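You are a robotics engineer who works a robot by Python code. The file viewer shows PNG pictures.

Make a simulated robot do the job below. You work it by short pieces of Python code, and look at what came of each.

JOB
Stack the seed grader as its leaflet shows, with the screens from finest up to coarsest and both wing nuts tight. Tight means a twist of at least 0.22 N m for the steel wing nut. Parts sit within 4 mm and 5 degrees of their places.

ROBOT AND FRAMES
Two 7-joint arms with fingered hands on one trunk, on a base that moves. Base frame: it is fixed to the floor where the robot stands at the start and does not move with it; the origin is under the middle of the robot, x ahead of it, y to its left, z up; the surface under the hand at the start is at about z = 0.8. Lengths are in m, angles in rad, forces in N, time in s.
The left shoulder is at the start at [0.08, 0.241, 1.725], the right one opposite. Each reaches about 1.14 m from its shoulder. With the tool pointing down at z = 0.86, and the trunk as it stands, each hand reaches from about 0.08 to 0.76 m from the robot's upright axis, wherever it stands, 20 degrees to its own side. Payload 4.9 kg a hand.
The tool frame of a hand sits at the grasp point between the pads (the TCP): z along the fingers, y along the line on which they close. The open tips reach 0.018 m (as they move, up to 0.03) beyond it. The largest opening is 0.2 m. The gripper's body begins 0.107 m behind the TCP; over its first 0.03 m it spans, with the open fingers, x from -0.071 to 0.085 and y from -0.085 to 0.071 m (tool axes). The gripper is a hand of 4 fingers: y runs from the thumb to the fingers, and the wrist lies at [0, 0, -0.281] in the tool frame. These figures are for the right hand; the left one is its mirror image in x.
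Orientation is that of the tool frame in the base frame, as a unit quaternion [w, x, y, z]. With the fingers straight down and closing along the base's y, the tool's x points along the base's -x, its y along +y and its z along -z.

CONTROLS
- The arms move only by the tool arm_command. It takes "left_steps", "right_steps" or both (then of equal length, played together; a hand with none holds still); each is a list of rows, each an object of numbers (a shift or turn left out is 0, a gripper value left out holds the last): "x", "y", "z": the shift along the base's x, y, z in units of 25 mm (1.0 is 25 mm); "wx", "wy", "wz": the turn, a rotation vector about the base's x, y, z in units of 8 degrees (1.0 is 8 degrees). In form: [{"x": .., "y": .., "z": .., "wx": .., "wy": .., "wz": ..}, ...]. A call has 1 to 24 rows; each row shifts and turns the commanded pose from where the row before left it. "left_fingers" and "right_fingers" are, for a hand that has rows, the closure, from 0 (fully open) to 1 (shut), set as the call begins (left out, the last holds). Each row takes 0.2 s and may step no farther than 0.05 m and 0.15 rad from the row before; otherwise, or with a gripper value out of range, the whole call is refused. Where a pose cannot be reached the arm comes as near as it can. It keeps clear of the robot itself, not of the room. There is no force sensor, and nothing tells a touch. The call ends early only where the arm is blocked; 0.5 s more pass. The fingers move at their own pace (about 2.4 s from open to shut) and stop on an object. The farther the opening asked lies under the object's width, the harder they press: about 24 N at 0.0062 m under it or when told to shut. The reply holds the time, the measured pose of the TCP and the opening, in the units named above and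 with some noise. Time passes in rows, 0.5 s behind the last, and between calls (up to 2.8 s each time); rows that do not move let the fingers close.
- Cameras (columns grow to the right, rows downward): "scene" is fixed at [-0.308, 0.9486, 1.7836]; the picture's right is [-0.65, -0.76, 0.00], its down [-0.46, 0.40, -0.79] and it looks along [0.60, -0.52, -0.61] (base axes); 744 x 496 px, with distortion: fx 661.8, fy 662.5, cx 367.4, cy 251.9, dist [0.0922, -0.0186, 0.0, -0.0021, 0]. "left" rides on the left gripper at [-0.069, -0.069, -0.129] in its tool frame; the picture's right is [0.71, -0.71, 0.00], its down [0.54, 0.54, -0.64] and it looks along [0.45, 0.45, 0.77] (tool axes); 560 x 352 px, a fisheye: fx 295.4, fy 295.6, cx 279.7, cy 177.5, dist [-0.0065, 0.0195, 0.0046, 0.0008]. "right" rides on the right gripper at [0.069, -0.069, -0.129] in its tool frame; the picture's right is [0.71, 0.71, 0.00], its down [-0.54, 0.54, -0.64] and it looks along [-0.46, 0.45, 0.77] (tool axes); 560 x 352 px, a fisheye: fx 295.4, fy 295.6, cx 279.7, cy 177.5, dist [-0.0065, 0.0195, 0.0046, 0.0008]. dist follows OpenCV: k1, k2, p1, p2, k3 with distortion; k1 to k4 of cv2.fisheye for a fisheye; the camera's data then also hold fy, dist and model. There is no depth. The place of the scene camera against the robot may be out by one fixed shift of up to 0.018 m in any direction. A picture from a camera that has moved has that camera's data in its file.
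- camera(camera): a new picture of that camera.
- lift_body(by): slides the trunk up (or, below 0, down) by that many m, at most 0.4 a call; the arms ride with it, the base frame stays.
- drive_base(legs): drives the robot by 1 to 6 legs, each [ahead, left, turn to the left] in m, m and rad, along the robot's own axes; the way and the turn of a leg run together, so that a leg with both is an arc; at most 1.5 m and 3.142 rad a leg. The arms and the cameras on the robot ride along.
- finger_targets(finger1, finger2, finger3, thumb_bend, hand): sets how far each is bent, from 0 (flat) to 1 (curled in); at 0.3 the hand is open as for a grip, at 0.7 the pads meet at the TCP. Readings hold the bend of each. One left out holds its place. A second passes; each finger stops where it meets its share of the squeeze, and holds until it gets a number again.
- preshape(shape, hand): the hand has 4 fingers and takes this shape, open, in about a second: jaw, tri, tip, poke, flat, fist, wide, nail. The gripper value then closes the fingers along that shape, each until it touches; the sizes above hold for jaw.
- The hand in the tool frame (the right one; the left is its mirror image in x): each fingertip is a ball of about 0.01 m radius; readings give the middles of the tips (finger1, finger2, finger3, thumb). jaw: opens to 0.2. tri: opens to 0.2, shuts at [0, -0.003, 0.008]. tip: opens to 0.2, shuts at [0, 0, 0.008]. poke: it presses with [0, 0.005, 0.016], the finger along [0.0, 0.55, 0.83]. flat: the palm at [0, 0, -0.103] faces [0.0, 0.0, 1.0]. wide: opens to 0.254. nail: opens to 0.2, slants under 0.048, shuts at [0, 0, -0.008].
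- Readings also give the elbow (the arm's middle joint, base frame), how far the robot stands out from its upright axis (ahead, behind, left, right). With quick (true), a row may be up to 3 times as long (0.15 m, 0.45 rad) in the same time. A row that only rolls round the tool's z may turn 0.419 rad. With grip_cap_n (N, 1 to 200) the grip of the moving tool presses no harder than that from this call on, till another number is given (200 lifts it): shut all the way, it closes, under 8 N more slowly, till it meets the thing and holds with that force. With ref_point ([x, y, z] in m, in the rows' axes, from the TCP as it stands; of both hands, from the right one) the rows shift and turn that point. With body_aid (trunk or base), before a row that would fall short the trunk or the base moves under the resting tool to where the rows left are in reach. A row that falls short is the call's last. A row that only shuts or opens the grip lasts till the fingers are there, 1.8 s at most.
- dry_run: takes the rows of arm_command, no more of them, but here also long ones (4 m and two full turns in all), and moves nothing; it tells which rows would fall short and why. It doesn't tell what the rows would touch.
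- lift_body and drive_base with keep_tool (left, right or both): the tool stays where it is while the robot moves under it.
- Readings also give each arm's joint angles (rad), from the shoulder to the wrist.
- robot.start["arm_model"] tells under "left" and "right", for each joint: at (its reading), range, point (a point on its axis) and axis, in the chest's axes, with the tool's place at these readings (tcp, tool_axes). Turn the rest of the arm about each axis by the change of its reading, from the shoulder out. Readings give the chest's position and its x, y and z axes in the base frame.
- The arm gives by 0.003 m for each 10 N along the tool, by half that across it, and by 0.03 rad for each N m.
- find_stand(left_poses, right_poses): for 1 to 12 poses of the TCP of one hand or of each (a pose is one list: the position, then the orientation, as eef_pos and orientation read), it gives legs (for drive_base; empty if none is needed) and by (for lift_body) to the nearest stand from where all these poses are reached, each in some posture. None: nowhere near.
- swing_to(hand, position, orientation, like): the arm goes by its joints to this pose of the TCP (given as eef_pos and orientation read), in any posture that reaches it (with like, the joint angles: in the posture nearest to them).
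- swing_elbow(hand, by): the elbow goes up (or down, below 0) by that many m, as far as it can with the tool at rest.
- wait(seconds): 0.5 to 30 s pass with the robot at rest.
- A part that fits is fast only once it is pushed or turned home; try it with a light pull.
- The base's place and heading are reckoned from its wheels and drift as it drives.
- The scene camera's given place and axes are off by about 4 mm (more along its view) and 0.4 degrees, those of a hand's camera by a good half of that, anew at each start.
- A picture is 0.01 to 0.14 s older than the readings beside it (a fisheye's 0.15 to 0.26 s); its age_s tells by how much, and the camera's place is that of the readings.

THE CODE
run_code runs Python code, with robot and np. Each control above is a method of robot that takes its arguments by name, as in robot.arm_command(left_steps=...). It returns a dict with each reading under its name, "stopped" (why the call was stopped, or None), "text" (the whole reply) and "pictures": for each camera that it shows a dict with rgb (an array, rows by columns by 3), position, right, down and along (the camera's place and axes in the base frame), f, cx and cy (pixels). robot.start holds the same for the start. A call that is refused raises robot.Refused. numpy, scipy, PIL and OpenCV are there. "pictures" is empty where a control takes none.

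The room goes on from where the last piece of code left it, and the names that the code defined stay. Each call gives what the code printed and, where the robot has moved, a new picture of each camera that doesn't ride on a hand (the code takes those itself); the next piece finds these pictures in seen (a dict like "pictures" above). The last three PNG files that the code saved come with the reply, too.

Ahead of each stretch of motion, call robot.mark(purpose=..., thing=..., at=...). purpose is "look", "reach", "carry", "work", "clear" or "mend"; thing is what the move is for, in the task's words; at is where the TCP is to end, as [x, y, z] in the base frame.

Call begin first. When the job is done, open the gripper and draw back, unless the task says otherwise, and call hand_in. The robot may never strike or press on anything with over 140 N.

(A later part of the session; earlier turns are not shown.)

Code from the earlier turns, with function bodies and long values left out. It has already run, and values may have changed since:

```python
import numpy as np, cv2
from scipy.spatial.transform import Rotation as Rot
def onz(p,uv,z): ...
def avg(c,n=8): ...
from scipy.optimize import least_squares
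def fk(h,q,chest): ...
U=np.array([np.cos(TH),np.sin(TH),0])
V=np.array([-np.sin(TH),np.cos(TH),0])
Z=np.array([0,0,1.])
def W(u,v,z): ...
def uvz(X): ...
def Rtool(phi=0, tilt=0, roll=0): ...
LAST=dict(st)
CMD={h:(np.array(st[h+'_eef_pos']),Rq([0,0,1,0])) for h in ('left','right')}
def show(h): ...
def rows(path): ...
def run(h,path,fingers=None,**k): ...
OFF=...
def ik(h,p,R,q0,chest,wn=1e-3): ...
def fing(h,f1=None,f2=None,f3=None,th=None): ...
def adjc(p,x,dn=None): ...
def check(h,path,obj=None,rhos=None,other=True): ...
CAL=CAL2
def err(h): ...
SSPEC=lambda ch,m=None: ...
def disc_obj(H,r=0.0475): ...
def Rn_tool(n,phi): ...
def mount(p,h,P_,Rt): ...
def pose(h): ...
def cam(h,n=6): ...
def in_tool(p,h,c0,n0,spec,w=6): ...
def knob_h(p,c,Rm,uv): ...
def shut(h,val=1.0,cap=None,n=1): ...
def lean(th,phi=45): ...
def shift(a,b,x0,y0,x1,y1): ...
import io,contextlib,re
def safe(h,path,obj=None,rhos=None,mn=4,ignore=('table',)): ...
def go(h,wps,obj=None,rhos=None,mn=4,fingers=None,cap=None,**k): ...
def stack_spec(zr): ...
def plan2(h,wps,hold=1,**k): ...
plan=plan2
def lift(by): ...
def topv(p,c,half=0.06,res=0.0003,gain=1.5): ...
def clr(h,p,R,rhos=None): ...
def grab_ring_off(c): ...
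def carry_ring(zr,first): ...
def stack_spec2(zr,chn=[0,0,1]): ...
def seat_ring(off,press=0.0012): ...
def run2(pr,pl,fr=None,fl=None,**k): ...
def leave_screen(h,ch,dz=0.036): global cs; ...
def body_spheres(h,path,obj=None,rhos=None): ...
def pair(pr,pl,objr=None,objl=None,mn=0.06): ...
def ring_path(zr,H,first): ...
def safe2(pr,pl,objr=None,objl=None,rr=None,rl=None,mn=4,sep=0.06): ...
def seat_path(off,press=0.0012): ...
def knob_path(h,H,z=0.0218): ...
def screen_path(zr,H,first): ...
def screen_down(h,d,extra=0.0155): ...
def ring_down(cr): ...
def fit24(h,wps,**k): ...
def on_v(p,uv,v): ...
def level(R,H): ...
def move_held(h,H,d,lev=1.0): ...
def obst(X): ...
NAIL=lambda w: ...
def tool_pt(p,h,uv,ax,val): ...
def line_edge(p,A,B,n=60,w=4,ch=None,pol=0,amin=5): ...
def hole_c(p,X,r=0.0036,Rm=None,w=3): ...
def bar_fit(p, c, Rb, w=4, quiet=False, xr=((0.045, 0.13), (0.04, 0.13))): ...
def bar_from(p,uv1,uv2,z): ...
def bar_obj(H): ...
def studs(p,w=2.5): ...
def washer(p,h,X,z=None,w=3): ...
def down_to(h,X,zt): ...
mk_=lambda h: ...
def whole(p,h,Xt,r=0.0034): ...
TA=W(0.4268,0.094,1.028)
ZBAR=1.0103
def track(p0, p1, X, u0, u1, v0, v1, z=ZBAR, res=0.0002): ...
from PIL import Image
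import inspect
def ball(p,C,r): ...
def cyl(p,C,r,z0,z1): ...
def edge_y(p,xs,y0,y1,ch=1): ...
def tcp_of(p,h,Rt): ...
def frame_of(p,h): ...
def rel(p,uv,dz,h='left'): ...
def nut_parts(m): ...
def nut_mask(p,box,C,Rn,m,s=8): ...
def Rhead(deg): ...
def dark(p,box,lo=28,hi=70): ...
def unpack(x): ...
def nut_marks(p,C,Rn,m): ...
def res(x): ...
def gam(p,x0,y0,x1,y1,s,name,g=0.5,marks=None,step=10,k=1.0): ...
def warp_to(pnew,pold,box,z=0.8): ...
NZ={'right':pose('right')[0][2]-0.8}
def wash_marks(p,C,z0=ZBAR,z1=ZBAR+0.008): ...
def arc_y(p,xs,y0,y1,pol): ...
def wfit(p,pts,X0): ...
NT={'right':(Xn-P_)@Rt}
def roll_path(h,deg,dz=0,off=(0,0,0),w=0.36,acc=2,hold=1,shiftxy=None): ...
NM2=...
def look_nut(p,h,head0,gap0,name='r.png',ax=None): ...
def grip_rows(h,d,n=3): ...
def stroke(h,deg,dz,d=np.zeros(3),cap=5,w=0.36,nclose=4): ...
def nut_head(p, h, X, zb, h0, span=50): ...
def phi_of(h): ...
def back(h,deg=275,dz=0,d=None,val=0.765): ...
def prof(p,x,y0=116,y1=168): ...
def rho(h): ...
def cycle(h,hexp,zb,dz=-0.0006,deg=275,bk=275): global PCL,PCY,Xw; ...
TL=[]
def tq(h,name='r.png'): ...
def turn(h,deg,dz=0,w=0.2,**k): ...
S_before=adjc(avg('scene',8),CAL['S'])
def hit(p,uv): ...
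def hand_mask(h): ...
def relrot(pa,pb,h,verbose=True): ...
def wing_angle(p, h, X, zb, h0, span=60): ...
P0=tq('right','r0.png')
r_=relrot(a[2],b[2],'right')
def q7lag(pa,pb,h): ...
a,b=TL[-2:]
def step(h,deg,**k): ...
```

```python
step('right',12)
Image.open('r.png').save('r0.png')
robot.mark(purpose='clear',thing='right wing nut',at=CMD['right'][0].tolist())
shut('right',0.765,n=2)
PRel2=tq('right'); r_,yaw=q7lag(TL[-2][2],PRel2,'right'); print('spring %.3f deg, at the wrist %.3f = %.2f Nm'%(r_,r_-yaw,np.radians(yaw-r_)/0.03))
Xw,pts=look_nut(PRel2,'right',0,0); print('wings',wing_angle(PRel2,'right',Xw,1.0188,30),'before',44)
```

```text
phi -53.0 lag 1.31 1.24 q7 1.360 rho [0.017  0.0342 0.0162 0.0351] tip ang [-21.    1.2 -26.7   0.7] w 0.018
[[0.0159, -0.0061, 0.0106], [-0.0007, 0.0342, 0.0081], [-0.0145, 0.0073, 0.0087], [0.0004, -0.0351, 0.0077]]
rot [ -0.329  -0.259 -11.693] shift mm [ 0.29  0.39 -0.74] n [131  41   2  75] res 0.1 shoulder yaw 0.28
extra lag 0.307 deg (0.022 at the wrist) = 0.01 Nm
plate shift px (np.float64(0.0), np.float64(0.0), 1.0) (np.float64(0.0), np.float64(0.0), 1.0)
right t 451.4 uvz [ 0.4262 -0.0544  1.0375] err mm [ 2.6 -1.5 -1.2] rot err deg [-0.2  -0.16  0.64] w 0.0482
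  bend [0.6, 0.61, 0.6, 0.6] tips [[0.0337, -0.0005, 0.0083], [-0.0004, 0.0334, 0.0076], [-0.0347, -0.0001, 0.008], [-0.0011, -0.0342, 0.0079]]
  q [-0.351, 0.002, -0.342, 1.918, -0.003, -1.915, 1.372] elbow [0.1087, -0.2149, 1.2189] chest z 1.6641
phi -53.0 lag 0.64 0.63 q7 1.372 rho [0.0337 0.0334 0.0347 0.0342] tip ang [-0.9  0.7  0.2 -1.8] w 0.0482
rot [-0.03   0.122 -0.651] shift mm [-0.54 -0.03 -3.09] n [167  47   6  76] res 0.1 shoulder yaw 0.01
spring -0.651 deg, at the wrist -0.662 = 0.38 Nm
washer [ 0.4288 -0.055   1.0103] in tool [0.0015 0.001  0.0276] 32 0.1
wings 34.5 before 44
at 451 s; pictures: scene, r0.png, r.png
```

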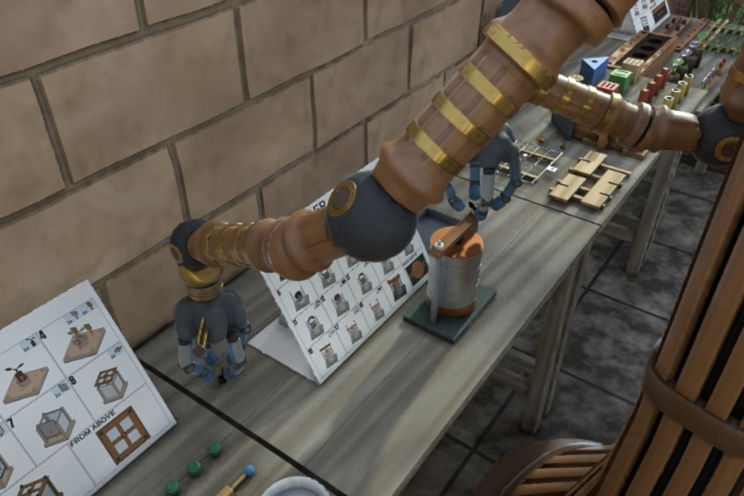

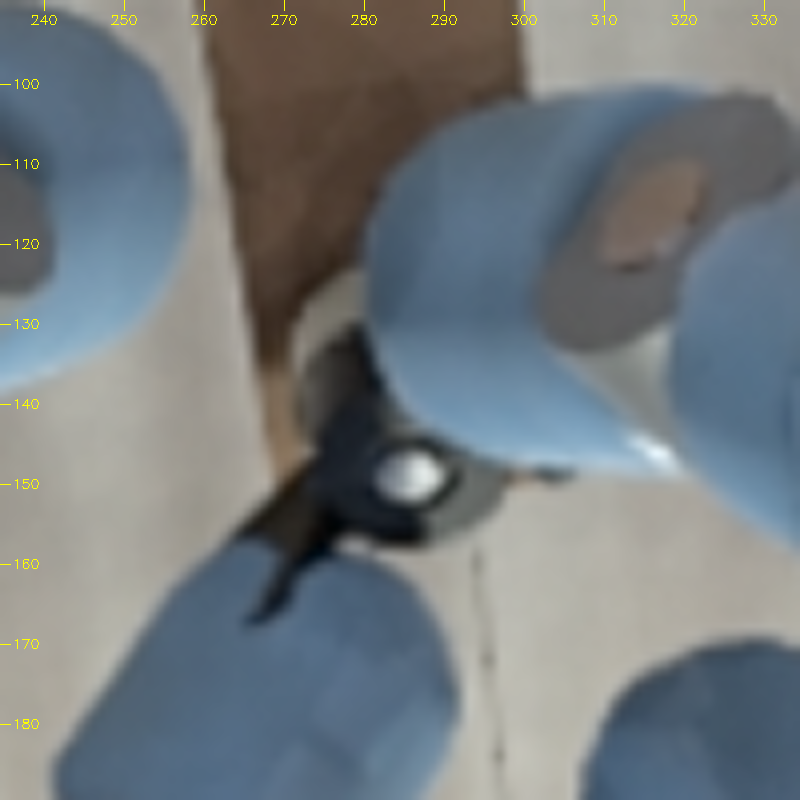

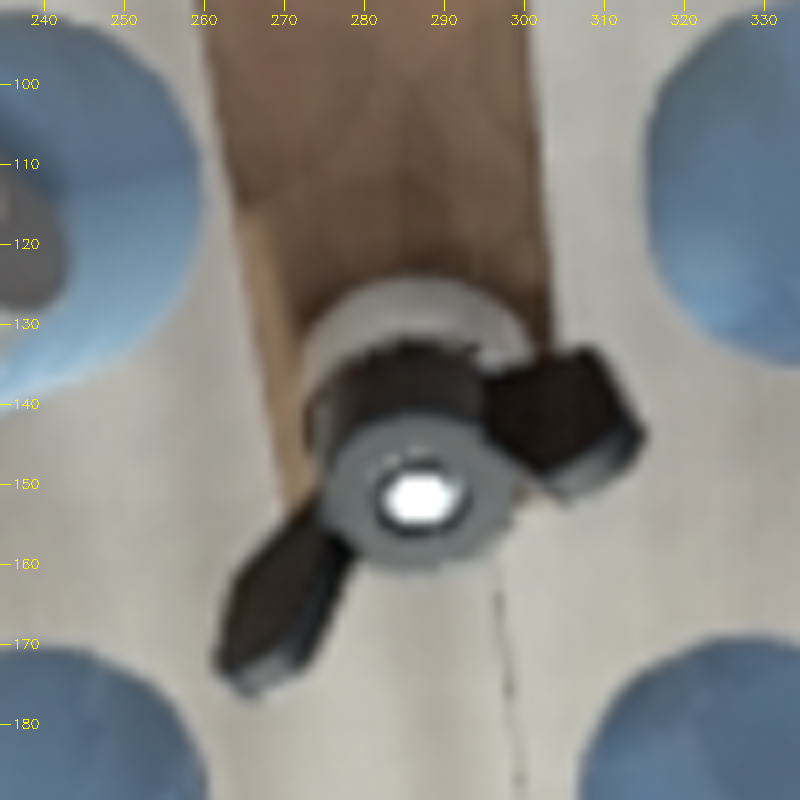

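```python
PM=cam('left',8); P_,Rt=pose('left'); Xn=onz(PM,[279.2,125.3],0.809); print(uvz(Xn),uvz(P_),((Xn-P_)@Rt).round(4), wing_angle(PM,'left',Xn,0.8,-50,20))
tg=CMD['left'][0]+(Xn-P_)*[1,1,0]+Z*(0.8205-P_[2])
c0=CMD['right'][0]
pr=plan('right',[(c0+Z*0.022,None),(W(0.425,-0.12,1.062),None),(W(0.42,-0.33,1.05),Rtool(-10))],v=0.035,rnd=0.012,hold=1)
pl=plan('left',[(tg+Z*0.012,None),(tg,None)],n=len(pr)-3,hold=2)
safe2(pr,pl,rr=[0.034]*4,rl=[0.026]*4,mn=3)
print([uvz(p[0]).round(3).tolist() for p in pr[:5]])
```

```text
[0.67428134 0.45630157 0.809     ] [0.67374276 0.4567069  0.84837218] [0.0008 0.0003 0.0394] -49.0
right clear: {'hand-postB': (20, 1)} rows 12 q4 min 1.93 q6 -1.99..-1.94 q7 -0.05..1.39
left clear: {'hand-leaflet': (38, 1), 'hand-leaflet2': (37, 12), 'hand-table': (-1, 12)} rows 12 q4 min 0.87 q6 -1.11..-1.04 q7 -1.59..-1.55
between arms min 0.349 at row 1 of 12
every row is in reach
left fingertips at the last pose, as now bent (base frame): [[0.525, 0.596, 0.812], [0.554, 0.575,
[[0.424, -0.053, 1.039], [0.424, -0.053, 1.05], [0.424, -0.064, 1.061], [0.425, -0.097, 1.062], [0.425, -0.131, 1.061]]
at 451 s; pictures: scene
```

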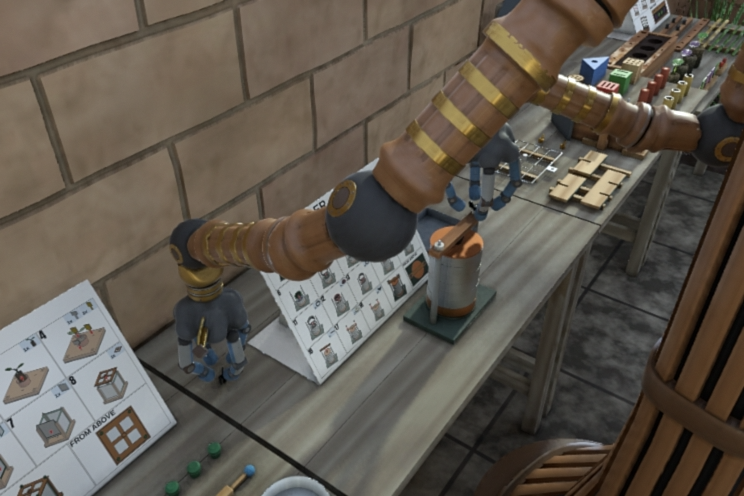

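```python
pr=plan('right',[(c0+Z*0.016,None),(c0+Z*0.042,lean(6,-53)),(W(0.425,-0.14,1.08),lean(6,-45)),(W(0.42,-0.33,1.05),Rtool(-10))],v=0.035,rnd=0.012,hold=1)
pl=plan('left',[(tg+Z*0.012,None),(tg,None)],n=len(pr)-3,hold=2)
safe2(pr,pl,rr=[0.034]*4,rl=[0.026]*4,mn=3)
print([uvz(p[0]).round(3).tolist() for p in pr[:6]])
robot.mark(purpose='reach',thing='left wing nut',at=tg.tolist())
run2(pr,pl)
PM=cam('left',8); P_,Rt=pose('left')
gam(PM,230,105,340,205,8,'l.png',g=0.55,k=1.5,marks=[nut_marks(PM,np.r_[P_[:2],0.8],Rhead(-50),NM2)])
```

```text
right clear: {'hand-postB': (20, 1)} rows 13 q4 min 1.93 q6 -1.96..-1.93 q7 -0.05..1.39
left clear: {'hand-leaflet': (38, 1), 'hand-leaflet2': (37, 13), 'hand-table': (-1, 13)} rows 13 q4 min 0.87 q6 -1.11..-1.04 q7 -1.59..-1.55
between arms min 0.346 at row 2 of 13
left hand would fall short: row 9 (row 9: joint 1 at its end (1 is at the shoulder); short by 0.004 m and 0.0 rad; another posture of the arm reaches the last pose; with body_aid the robot looks for a place from which the rows are in reach)
left fingertips at the last pose, as now bent (base frame): [[0.525, 0.596, 0.812], [0.554, 0.575, 0.812], [0.575, 0.604, 0.812], [0.547, 0.625, 0.812]]
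right fingertips at the last pose, as now bent (base frame): [[0.485, -0.191, 1.041], [0.521, -0.223, 1.041], [0.49, -0.259, 1.041], [0.454, -0.228, 1.041]]
Traceback (most recent call last):
  File "code250", line 3, in <module>
    safe2(pr,pl,rr=[0.034]*4,rl=[0.026]*4,mn=3)
    ~~~~~^^^^^^^^^^^^^^^^^^^^^^^^^^^^^^^^^^^^^^
  File "code119", line 10, in safe2
    if 'fall short' in r['text']: print(r['text']); raise RuntimeError('reach')
                                                    ^^^^^^^^^^^^^^^^^^^^^^^^^^^
RuntimeError: reach
at 451 s; pictures: scene
```

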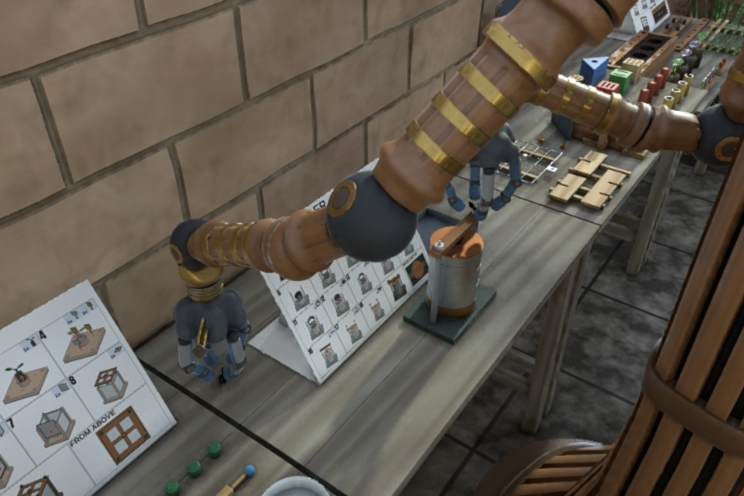

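```python
print([j['range'] for j in robot.start['arm_model']['left']['joints']] if 'joints' in robot.start['arm_model']['left'] else robot.start['arm_model']['left'])
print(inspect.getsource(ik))
q=np.array(LAST['left_joint angles']); chest=np.array(LAST['chest position'])
P_,Rt=CMD['left']
for q3 in (1.5,1.3,1.1,0.9,0.7):
    qq=q.copy()
    def f(x):
        qq=np.r_[x[:2],q3,x[2:]]; p_,R_,pts=fk('left',qq,chest); return np.r_[p_-P_,0.3*Rot.from_matrix(R_@Rt.T).as_rotvec()]
    so=least_squares(f,np.r_[q[:2],q[3:]]); qq=np.r_[so.x[:2],q3,so.x[2:]]; pts=fk('left',qq,chest)[2]
    arm=np.array([pts[3]+k*(pts[5]-pts[3]) for k in np.linspace(0,1,14)])-Z*0.03
    print(qq.round(2),'elbow',pts[3].round(3),{k:round(float(v.min()-0.052),3) for k,v in obst(uvz(arm)).items() if 'leaf' in k})
```

```text
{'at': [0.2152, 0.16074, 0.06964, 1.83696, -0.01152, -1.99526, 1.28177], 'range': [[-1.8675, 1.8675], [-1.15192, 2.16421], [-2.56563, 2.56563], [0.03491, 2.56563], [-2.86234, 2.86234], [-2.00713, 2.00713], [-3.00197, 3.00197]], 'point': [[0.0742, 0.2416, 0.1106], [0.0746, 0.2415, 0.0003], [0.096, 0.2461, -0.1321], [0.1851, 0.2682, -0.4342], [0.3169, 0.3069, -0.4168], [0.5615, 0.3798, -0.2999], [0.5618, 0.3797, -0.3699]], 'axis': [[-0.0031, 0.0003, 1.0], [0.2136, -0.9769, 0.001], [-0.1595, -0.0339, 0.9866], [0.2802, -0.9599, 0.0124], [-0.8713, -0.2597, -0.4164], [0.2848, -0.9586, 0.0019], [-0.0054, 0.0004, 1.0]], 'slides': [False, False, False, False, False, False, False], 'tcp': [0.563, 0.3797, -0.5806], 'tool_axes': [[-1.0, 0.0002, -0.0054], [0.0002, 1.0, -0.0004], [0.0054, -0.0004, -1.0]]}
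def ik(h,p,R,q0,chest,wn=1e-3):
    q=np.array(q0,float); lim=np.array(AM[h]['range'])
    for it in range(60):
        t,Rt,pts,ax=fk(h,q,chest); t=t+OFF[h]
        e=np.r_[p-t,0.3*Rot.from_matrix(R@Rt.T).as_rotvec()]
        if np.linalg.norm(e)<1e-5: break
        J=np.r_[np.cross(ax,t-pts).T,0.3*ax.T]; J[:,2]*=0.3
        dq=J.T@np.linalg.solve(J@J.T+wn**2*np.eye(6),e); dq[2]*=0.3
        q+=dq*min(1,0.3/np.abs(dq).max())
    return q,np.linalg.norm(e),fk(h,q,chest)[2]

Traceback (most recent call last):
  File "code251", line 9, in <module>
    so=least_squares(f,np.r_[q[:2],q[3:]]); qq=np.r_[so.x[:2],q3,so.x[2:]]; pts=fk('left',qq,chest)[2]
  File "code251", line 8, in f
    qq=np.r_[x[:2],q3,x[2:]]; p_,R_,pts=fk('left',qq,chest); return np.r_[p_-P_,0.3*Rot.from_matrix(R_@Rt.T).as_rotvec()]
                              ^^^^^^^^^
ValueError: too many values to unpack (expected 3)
at 451 s; pictures: none, as the robot has not moved
```

```python
for q3 in (1.5,1.3,1.1,0.9,0.7):
    def f(x):
        qq=np.r_[x[:2],q3,x[2:]]; p_,R_=fk('left',qq,chest)[:2]; return np.r_[p_+OFF['left']-P_,0.3*Rot.from_matrix(R_@Rt.T).as_rotvec()]
    so=least_squares(f,np.r_[q[:2],q[3:]]); qq=np.r_[so.x[:2],q3,so.x[2:]]; pts=fk('left',qq,chest)[2]
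    arm=np.array([pts[3]+k*(pts[5]-pts[3]) for k in np.linspace(0,1,14)])-Z*0.03
    print(qq.round(2),'elbow',pts[3].round(3),{k:round(float(v.min()-0.052),3) for k,v in obst(uvz(arm)).items() if 'leaf' in k})
for n_ in (5,7,9,11):
    pl_=plan('left',[(tg-Z*0.003,None)],n=n_,hold=1); print(n_,robot.dry_run(left_steps=rows(pl_))['text'][:110])
```

```text
[-1.82 -0.75  1.5   0.99  0.86 -1.11 -1.55] elbow [0.195 0.528 1.336] {'leaflet': 0.053, 'leaflet2': 0.123}
[-1.85 -0.86  1.3   0.99  1.04 -1.02 -1.47] elbow [0.209 0.553 1.365] {'leaflet': 0.053, 'leaflet2': 0.123}
[-1.9  -0.97  1.1   0.99  1.23 -0.9  -1.4 ] elbow [0.232 0.572 1.397] {'leaflet': 0.053, 'leaflet2': 0.123}
[-1.98 -1.08  0.9   0.99  1.43 -0.77 -1.36] elbow [0.261 0.582 1.43 ] {'leaflet': 0.053, 'leaflet2': 0.123}
[-2.08 -1.17  0.7   0.99  1.67 -0.64 -1.36] elbow [0.296 0.581 1.459] {'leaflet': 0.053, 'leaflet2': 0.123}
5 left hand would fall short: row 3, 4 (row 3: joint 1 at its end (1 is at the shoulder); short by 0.005 m and 0
7 left hand would fall short: row 4, 5, 6 (row 4: joint 1 at its end (1 is at the shoulder); short by 0.003 m an
9 left hand would fall short: row 6 (row 6: joint 1 at its end (1 is at the shoulder); short by 0.006 m and 0.0 
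11 left hand would fall short: row 6 (row 6: joint 1 at its end (1 is at the shoulder); short by 0.004 m and 0.0
at 451 s; pictures: scene
```

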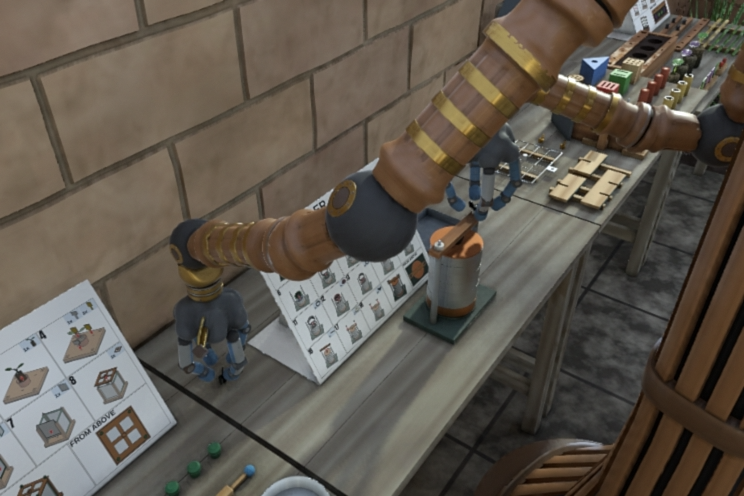

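```python
safe('right',pr,rhos=[0.034]*4)
robot.mark(purpose='clear',thing='right wing nut',at=pr[-1][0].tolist())
run('right',pr)
robot.mark(purpose='reach',thing='left wing nut',at=tg.tolist())
lift(-0.027)
PM=cam('left',8); P_,Rt=pose('left'); show('left')
gam(PM,230,105,340,205,8,'l.png',g=0.55,k=1.5,marks=[nut_marks(PM,np.r_[P_[:2],0.8],Rhead(-50),NM2)])
```

```text
clear: {'hand-postB': (20, 1)} rows 13 q4 min 1.93 q6 -1.96..-1.93 q7 -0.05..1.39
right t 454.5 uvz [ 0.4238 -0.3327  1.0496] err mm [ 3.8 -2.7 -0.4] rot err deg [-0.03  0.25  0.65] w 0.0482
  bend [0.61, 0.61, 0.61, 0.6] tips [[0.0337, -0.0005, 0.0083], [-0.0004, 0.0334, 0.0076], [-0.0347, -0.0001, 0.008], [-0.0011, -0.0342, 0.0079]]
  q [-0.098, -0.073, 0.061, 2.028, 0.005, -1.955, -0.033] elbow [0.0908, -0.2452, 1.215] chest z 1.6638
right t 455.5 uvz [ 0.4238 -0.3338  1.0225] err mm [ 3.8 -3.8 -0.5] rot err deg [-0.03  0.25  0.65] w 0.0482
  bend [0.61, 0.61, 0.61, 0.6] tips [[0.0337, -0.0005, 0.0083], [-0.0004, 0.0334, 0.0076], [-0.0347, -0.0001, 0.008], [-0.0011, -0.0342, 0.0079]]
  q [-0.105, -0.075, 0.068, 2.025, 0.005, -1.951, -0.031] elbow [0.0887, -0.2459, 1.1925] chest z 1.6395
left [0.6729 0.4569 0.8219] [-0.0021 -0.0021  0.0029]
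left t 455.5 uvz [0.6731 0.4567 0.8222] err mm [-1.9 -2.3  3.2] rot err deg [-0.12  0.21 -0.05] w 0.0311
  bend [0.64, 0.64, 0.64, 0.64] tips [[-0.0247, -0.0003, 0.0085], [-0.0002, 0.0252, 0.0087], [0.0257, 0.0005, 0.0079], [-0.0003, -0.0246, 0.0079]]
  q [-1.822, -0.745, 1.508, 0.993, 0.852, -1.121, -1.55] elbow [0.1981, 0.5216, 1.3079] chest z 1.6395
at 455 s; pictures: scene, l.png
```

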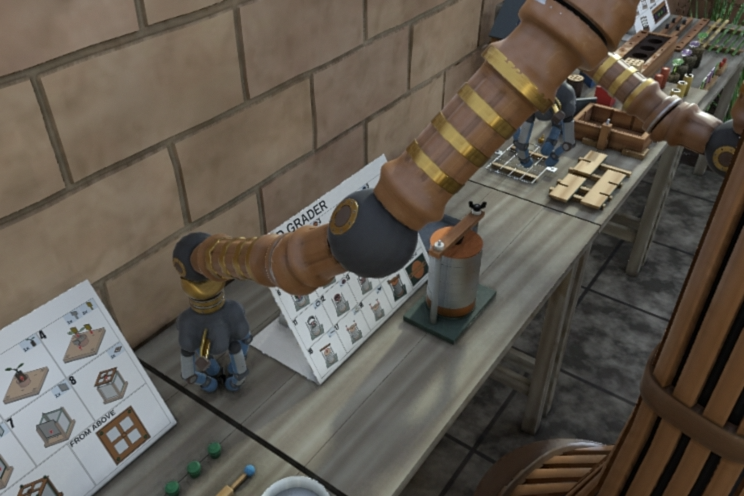

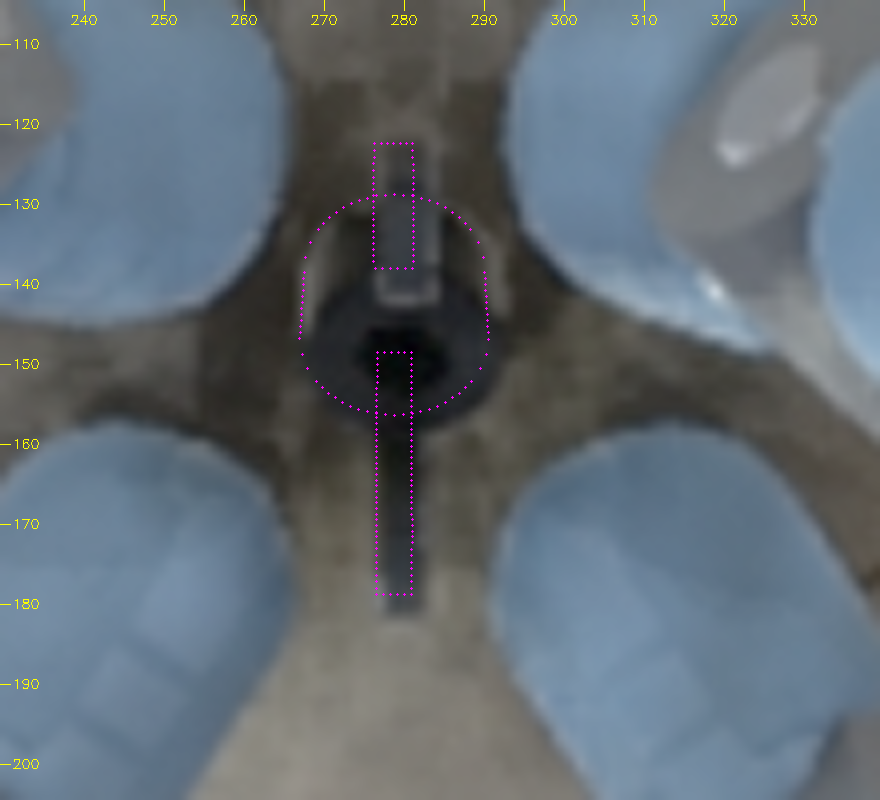

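```python
Xn=onz(PM,[280,149],0.809); d=(Xn-P_)*[1,1,0]; print(uvz(d))
c0,Rc_=CMD['left']
path=[(c0+d*f-Z*z_,Rc_) for f,z_ in ((0,0),(0.7,0.001),(1,0.0025),(1,0.0035),(1,0.0036))]
print(robot.dry_run(left_steps=rows(path))['text'][:60])
run('left',path)
PM=cam('left',8); P_,Rt=pose('left'); print(uvz(P_))
gam(PM,230,105,340,205,8,'l.png',g=0.55,k=1.5,marks=[nut_marks(PM,np.r_[P_[:2],0.8],Rhead(-50),NM2)])
```

```text
[ 0.00150769 -0.00069089  0.        ]
every row is in reach
left fingertips at the last pose, as n
left t 456.3 uvz [0.6762 0.4553 0.8202] err mm [-0.3 -3.   4.8] rot err deg [ 0.04  0.23 -0.14] w 0.0311
  bend [0.64, 0.64, 0.64, 0.64] tips [[-0.0247, -0.0003, 0.0085], [0.0, 0.0236, 0.0082], [0.0257, 0.0005, 0.0079], [-0.0003, -0.0246, 0.0079]]
  q [-1.838, -0.745, 1.513, 0.977, 0.855, -1.114, -1.552] elbow [0.1989, 0.522, 1.3108] chest z 1.6395
[0.67561767 0.45577911 0.81989341]
at 456 s; pictures: scene, l.png
```

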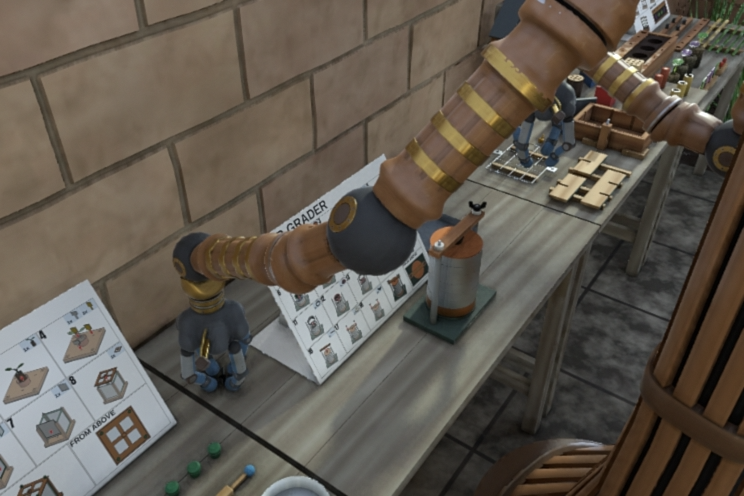

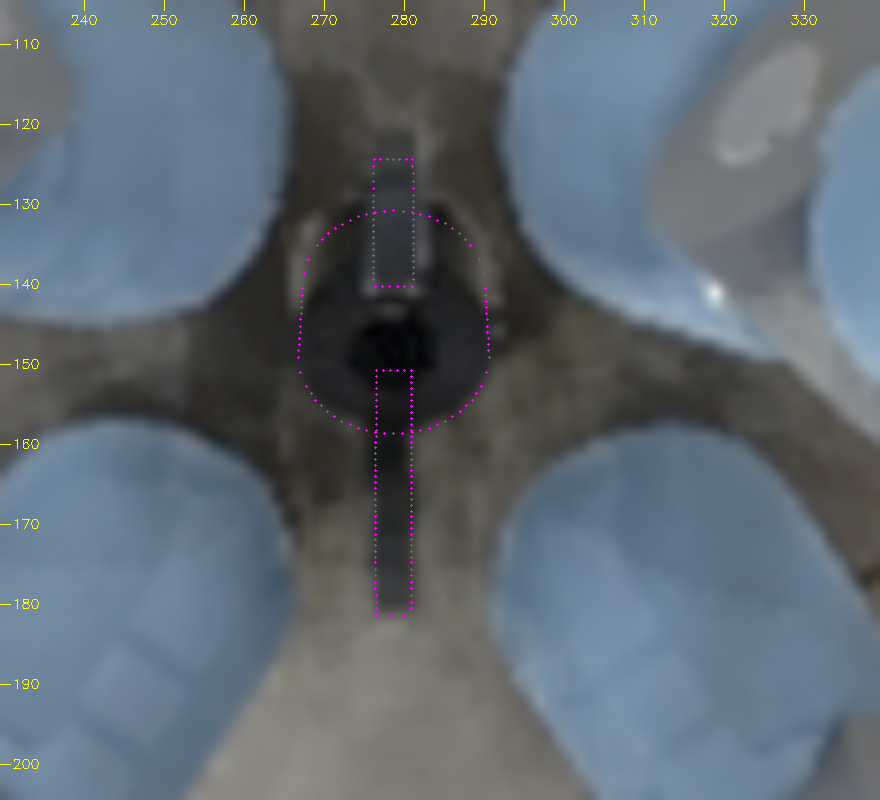

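```python
c0,Rc_=CMD['left']
path=[(c0,Rc_)]+[(c0-Z*0.0008,Rc_)]*4
run('left',path,fingers=1.0,grip_cap_n=3)
PMh=cam('left',8); P_,Rt=pose('left'); NZ['left']=P_[2]-0.8; print(NZ,rho('left'))
gam(PMh,230,105,340,205,8,'l.png',g=0.55,k=1.5,marks=[nut_marks(PMh,np.r_[P_[:2],0.8],Rhead(-50),NM2)])
```

```text
left t 457.6 uvz [0.6766 0.4547 0.8207] err mm [ 0.1 -3.6  6.1] rot err deg [-0.09  0.13 -0.14] w 0.0109
  bend [0.67, 0.68, 0.68, 0.68] tips [[-0.017, -0.0004, 0.0078], [-0.0007, 0.0158, 0.0082], [0.0149, 0.0004, 0.0079], [0.0, -0.0147, 0.0079]]
  q [-1.836, -0.747, 1.513, 0.977, 0.857, -1.114, -1.553] elbow [0.1989, 0.522, 1.3108] chest z 1.6399
{'right': 0.0192, 'left': np.float64(0.020397381170375484)} [0.017  0.0158 0.0149 0.0147]
at 458 s; pictures: scene, l.png
```

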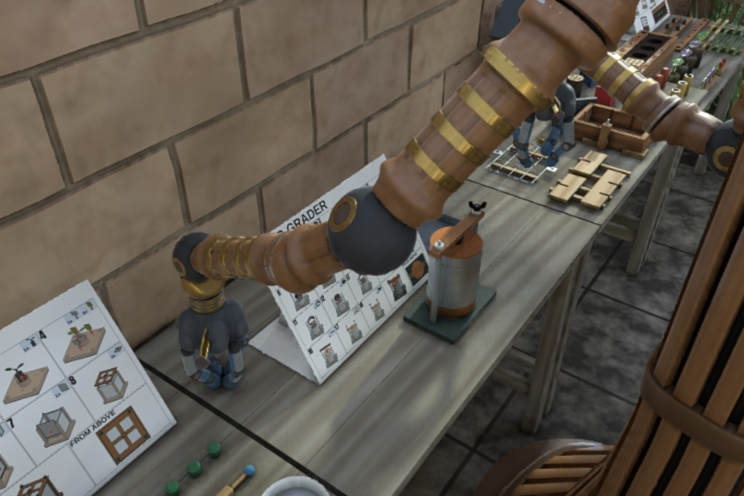

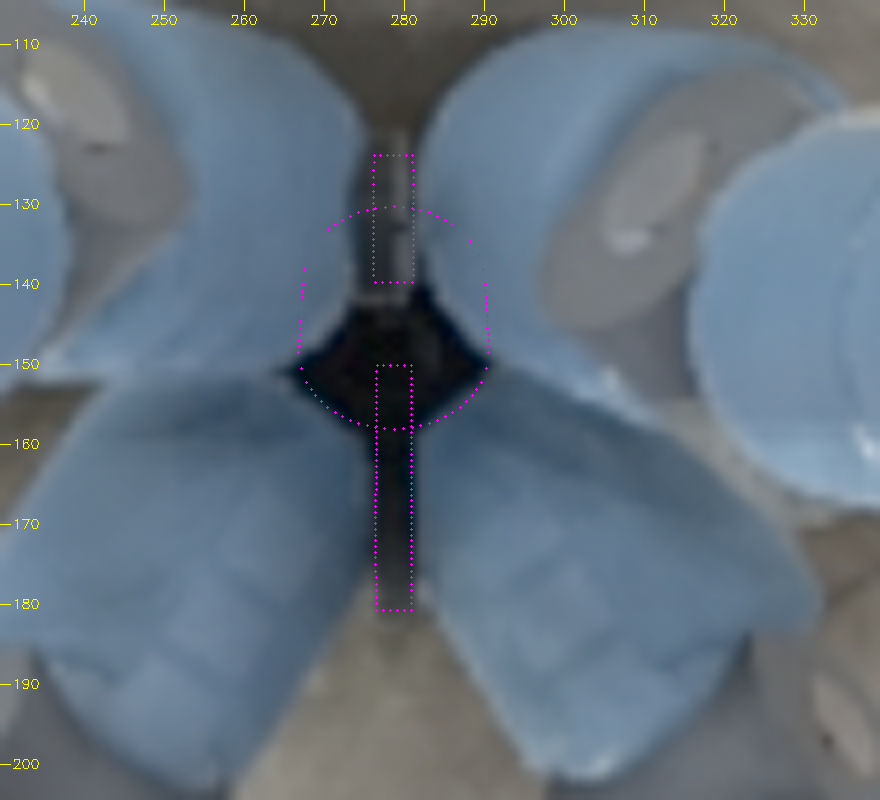

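```python
robot.mark(purpose='carry',thing='left wing nut',at=(TA+Z*0.04).tolist())
lift(0.045)
q=cam('left',8); P_,Rt=pose('left'); show('left')
gam(q,230,105,340,205,8,'l.png',g=0.55,k=1.5,marks=[nut_marks(q,P_-Z*NZ['left'],Rhead(-50),NM2)])
wps=[(W(0.60,0.488,0.905),Rtool(-85)),(W(0.50,0.485,0.97),Rtool(-50)),(W(0.435,0.42,1.03),Rtool(-5)),(W(0.428,0.24,1.068),Rtool(65)),(W(0.4275,0.097,1.068),Rtool(115))]
pl=plan('left',wps,w=0.145,hold=2); print(len(pl))
safe('left',pl,rhos=[0.016]*4,mn=10)
print(robot.dry_run(left_steps=rows(pl[::2]+[pl[-1]]))['text'][:200])
```

```text
right t 458.8 uvz [ 0.4244 -0.3328  1.0686] err mm [ 4.4 -2.8  0.6] rot err deg [-0.03  0.25  0.65] w 0.0482
  bend [0.61, 0.61, 0.61, 0.6] tips [[0.0337, -0.0005, 0.0083], [-0.0004, 0.0334, 0.0076], [-0.0347, -0.0001, 0.008], [-0.0011, -0.0342, 0.0079]]
  q [-0.099, -0.073, 0.063, 2.03, 0.005, -1.958, -0.031] elbow [0.0896, -0.2414, 1.2347] chest z 1.6809
left [0.6762 0.455  0.8611] [-0.0003 -0.0033  0.0015]
left t 458.8 uvz [0.6761 0.4547 0.8622] err mm [-0.4 -3.6  2.6] rot err deg [-0.09  0.21 -0.04] w 0.0096
  bend [0.67, 0.68, 0.68, 0.68] tips [[-0.0155, 0.0004, 0.0081], [0.0, 0.0149, 0.0083], [0.0149, 0.0004, 0.0079], [-0.0005, -0.0152, 0.0091]]
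  q [-1.833, -0.745, 1.513, 0.983, 0.853, -1.117, -1.552] elbow [0.1981, 0.5222, 1.3492] chest z 1.6809
32
clear: {'hand-postA': (23, 28), 'hand-leaflet': (34, 1)} rows 31 q4 min 1.00 q6 -1.92..-1.13 q7 -1.55..2.67
every row is in reach
left fingertips at the last pose, as now bent (base frame): [[0.406, 0.2, 1.062], [0.384, 0.202, 1.062], [0.383, 0.181, 1.062], [0.403, 0.178, 1.061]]
at 459 s; pictures: scene, l.png
```

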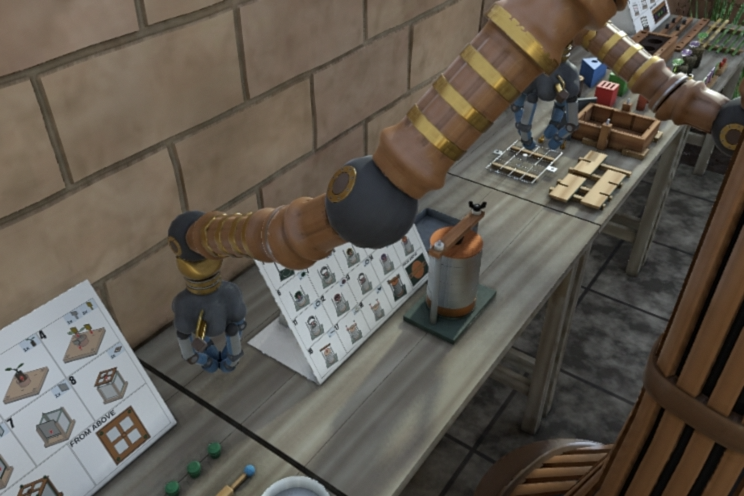

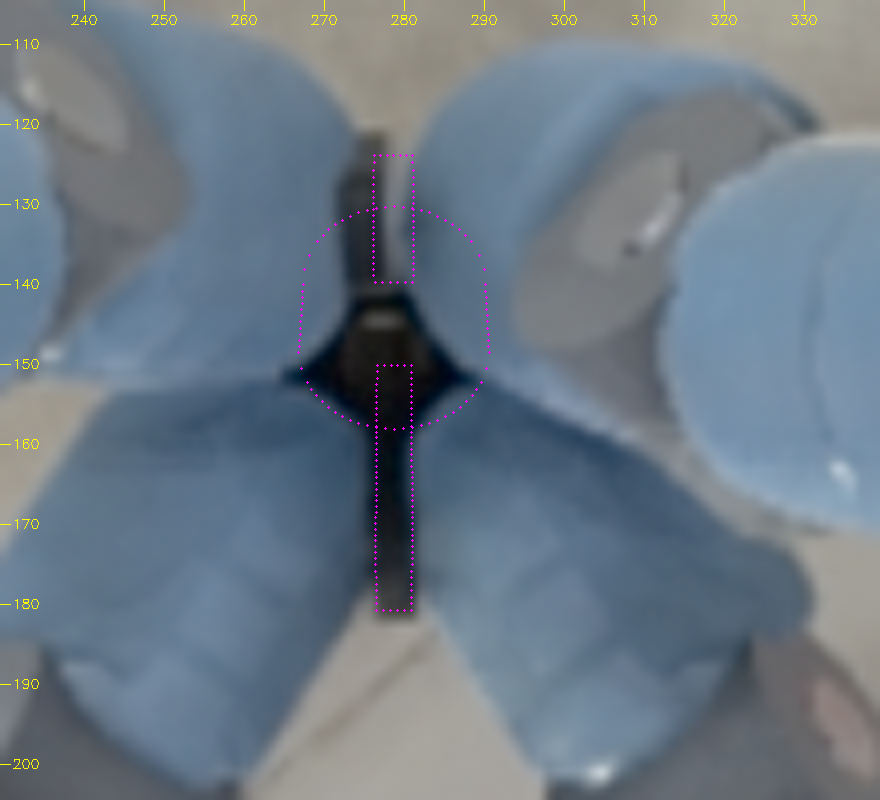

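```python
run('left',pl)
PC_1=cam('left',10); P_,Rt=pose('left')
gam(PC_1,225,75,335,190,8,'l.png',g=0.7,k=1.2,marks=[(wash_marks(PC_1,P_),(0,255,0))])
```

```text
left t 467.2 uvz [0.4259 0.0945 1.0714] err mm [-1.6 -2.5  3.4] rot err deg [-0.13  0.1  -0.12] w 0.0092
  bend [0.67, 0.68, 0.68, 0.68] tips [[-0.0161, -0.0005, 0.0089], [-0.0007, 0.0146, 0.0094], [0.0144, -0.0003, 0.0082], [0.0004, -0.0156, 0.0091]]
  q [-0.162, -0.283, 0.0, 2.222, 0.002, -1.937, 2.402] elbow [-0.0033, 0.2532, 1.244] chest z 1.6828
at 467 s; pictures: scene, l.png
```

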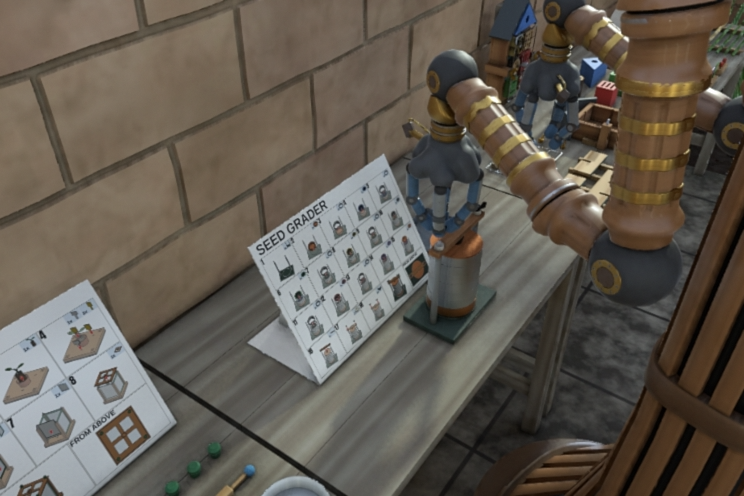

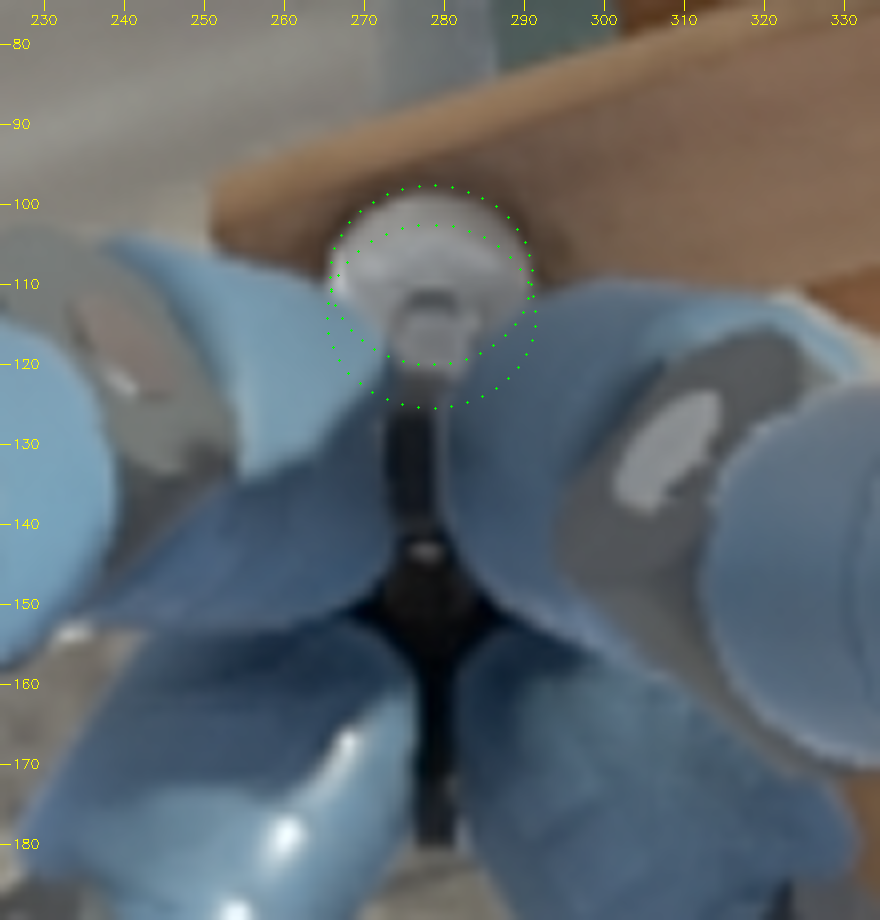

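```python
pts=arc_y(PC_1,range(270,287),95,105,1)
Xw1,e=wfit(PC_1,pts,onz(PC_1,[278.2,110],ZBAR)); print(uvz(Xw1),e,uvz(P_),((Xw1-P_)@Rt).round(4))
NT['left']=(onz(PC_1,[277.7,148.8],P_[2]-NZ['left']+0.0095)-P_)@Rt; print(NT['left'].round(4))
d=-0.0020*U-0.0009*V; c0,Rc_=CMD['left']
path=[(c0+d*f-Z*z_,Rc_) for f,z_ in ((0,0),(0.5,0.002),(0.95,0.006),(1,0.011),(1,0.016),(1,0.019),(1,0.0199),(1,0.020))]
robot.mark(purpose='carry',thing='left wing nut',at=path[-1][0].tolist())
run('left',path)
PC_2=cam('left',10); P_,Rt=pose('left')
gam(PC_2,235,85,325,185,9,'l.png',g=0.7,k=1.2,marks=[(wash_marks(PC_2,P_+Rt@NT['left']),(0,255,0))])
```

```text
[0.42611106 0.09457398 1.0103    ] 0.14804338103255243 [0.42689568 0.09415244 1.07167235] [0.0004 0.0009 0.0614]
[-0.0005  0.0003  0.0109]
left t 468.6 uvz [0.4244 0.0931 1.0493] err mm [-1.1 -3.   1.3] rot err deg [-0.13  0.1  -0.12] w 0.0092
  bend [0.67, 0.68, 0.68, 0.68] tips [[-0.0161, -0.0005, 0.0089], [-0.0007, 0.0146, 0.0094], [0.0144, -0.0003, 0.0082], [0.0004, -0.0156, 0.0091]]
  q [-0.159, -0.3, -0.002, 2.183, 0.002, -1.881, 2.4] elbow [-0.0147, 0.2558, 1.2462] chest z 1.6828
at 469 s; pictures: scene, l.png
```

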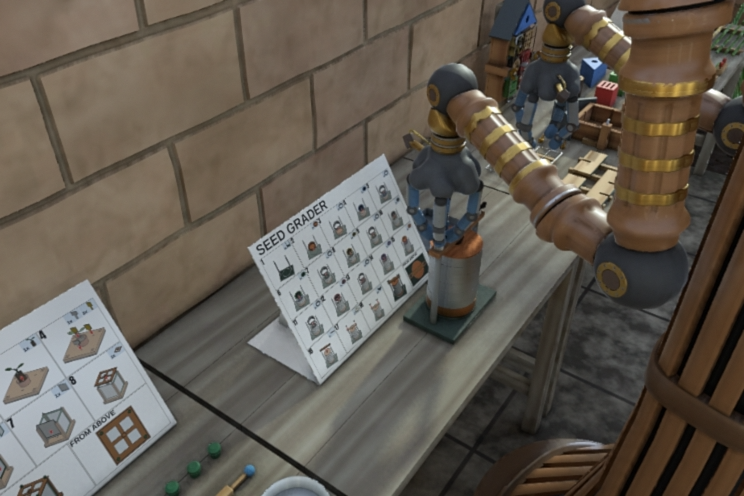

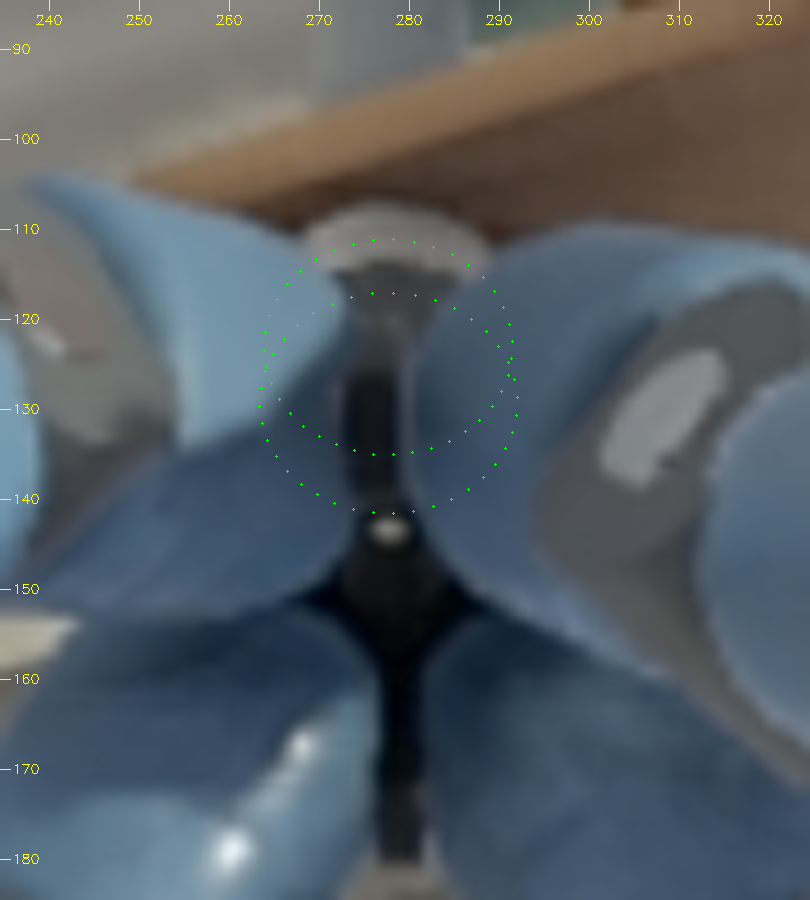

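```python
relrot(PC_1,PC_2,'left'); print(uvz(frame_of(PC_1,'left')[0]).round(4),uvz(frame_of(PC_2,'left')[0]).round(4))
pts=arc_y(PC_2,range(271,286),104,113,1)
Xw2,e=wfit(PC_2,pts,onz(PC_2,[278.2,120],ZBAR)); print(uvz(Xw2),e,uvz(P_),((Xw2-P_)@Rt).round(4),uvz(Xw2-P_-Rt@NT['left']).round(4))
```

```text
rot [-0.011  0.052 -0.02 ] shift mm [ -2.99   0.66 -19.98] n [174 144   0  42] res 0.06
[0.4269 0.0942 1.0717] [0.4248 0.0935 1.0506]
[0.4276719  0.09309163 1.0103    ] 0.12243782958100856 [0.42482137 0.09347153 1.05058474] [-0.0025 -0.0014  0.0403] [ 0.0025 -0.0008 -0.0294]
at 469 s; pictures: none, as the robot has not moved
```

```python
d=0.0020*U-0.0007*V; c0,Rc_=CMD['left']
path=[(c0+d*f-Z*z_,Rc_) for f,z_ in ((0,0),(0.6,-0.0015),(1,-0.0015),(1,0),(1,0.0015),(1,0.003),(1,0.0039),(1,0.0043),(1,0.0043))]
run('left',path)
PC_3=cam('left',10); P_,Rt=pose('left'); relrot(PC_2,PC_3,'left')
gam(PC_3,235,85,325,185,9,'l.png',g=0.7,k=1.2,marks=[(wash_marks(PC_3,P_+Rt@NT['left']),(0,255,0))])
print(shift(PC_2,PC_3,272,170,287,186),shift(PC_2,PC_3,270,138,287,158),uvz(P_))
```

```text
left t 470.3 uvz [0.4271 0.0911 1.0464] err mm [-0.4 -4.3  2.7] rot err deg [-0.23 -0.02 -0.12] w 0.0092
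  bend [0.67, 0.68, 0.68, 0.68] tips [[-0.0161, -0.0005, 0.0089], [-0.0007, 0.0146, 0.0094], [0.0144, -0.0003, 0.0082], [0.0004, -0.0156, 0.0091]]
  q [-0.159, -0.295, -0.005, 2.173, 0.0, -1.874, 2.402] elbow [-0.0092, 0.2569, 1.2432] chest z 1.6829
rot [-0.025 -0.034  0.017] shift mm [ 3.57 -1.18 -3.85] n [171 177   0  51] res 0.07
(np.float64(0.25), np.float64(0.75), 0.96) (np.float64(0.25), np.float64(0.75), 0.9) [0.4275858  0.09209266 1.04784492]
at 470 s; pictures: scene, l.png
```

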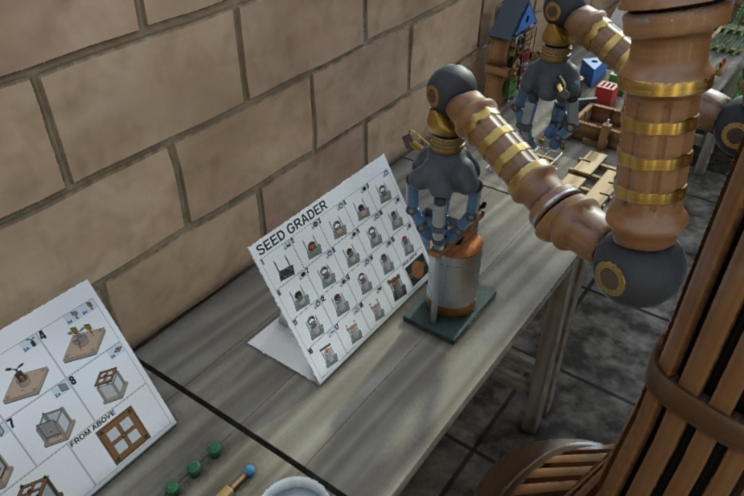

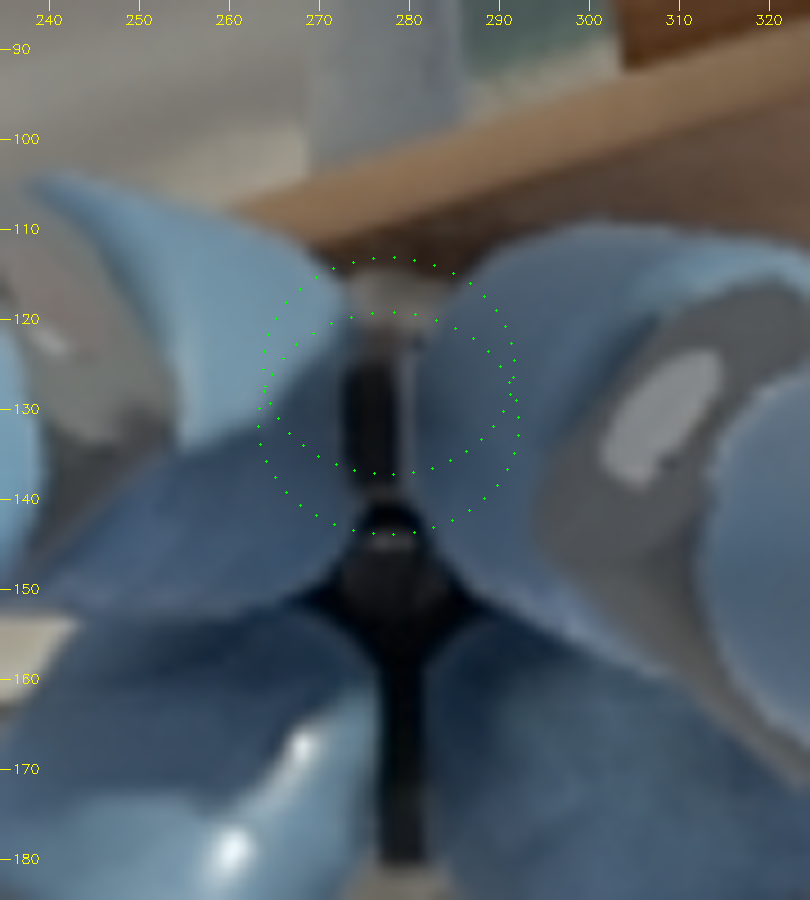

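```python
path=roll_path('left',300,dz=-0.002,w=0.3,hold=2,shiftxy=-0.0005*U+0.0003*V); print(len(path),robot.dry_run(left_steps=rows(path))['text'][:40])
check('left',path,None,[0.016]*4)
robot.mark(purpose='work',thing='left wing nut',at=path[-1][0].tolist())
run('left',path)
PC_4=cam('left',10); P_,Rt=pose('left')
gam(PC_4,235,85,325,185,9,'l.png',g=0.7,k=1.2,marks=[(wash_marks(PC_4,P_+Rt@NT['left']),(0,255,0))])
print(shift(PC_3,PC_4,272,170,287,186),shift(PC_3,PC_4,270,138,287,158),uvz(P_),rho('left'))
```

```text
22 every row is in reach
left fingertips at
clear: {'hand-postA': (5, 19)} rows 21 q4 min 2.17 q6 -1.87..-1.87 q7 -2.77..2.32
left t 474.6 uvz [0.4251 0.0928 1.0455] err mm [-1.9 -2.9  3.8] rot err deg [ 0.   0.  -0.7] w 0.0086
  bend [0.69, 0.68, 0.68, 0.68] tips [[-0.0135, 0.0026, 0.0068], [0.0012, 0.0142, 0.0076], [0.0132, -0.0004, 0.0079], [0.0002, -0.0118, 0.0067]]
  q [-1.365, -0.532, 0.808, 2.171, 0.382, -1.768, -2.295] elbow [0.066, 0.4433, 1.2811] chest z 1.6808
(np.float64(-0.25), np.float64(-3.75), 0.69) (np.float64(1.25), np.float64(3.38), 0.62) [0.42535343 0.09322394 1.04582338] [0.0137 0.0143 0.0132 0.0118]
at 475 s; pictures: scene, l.png
```

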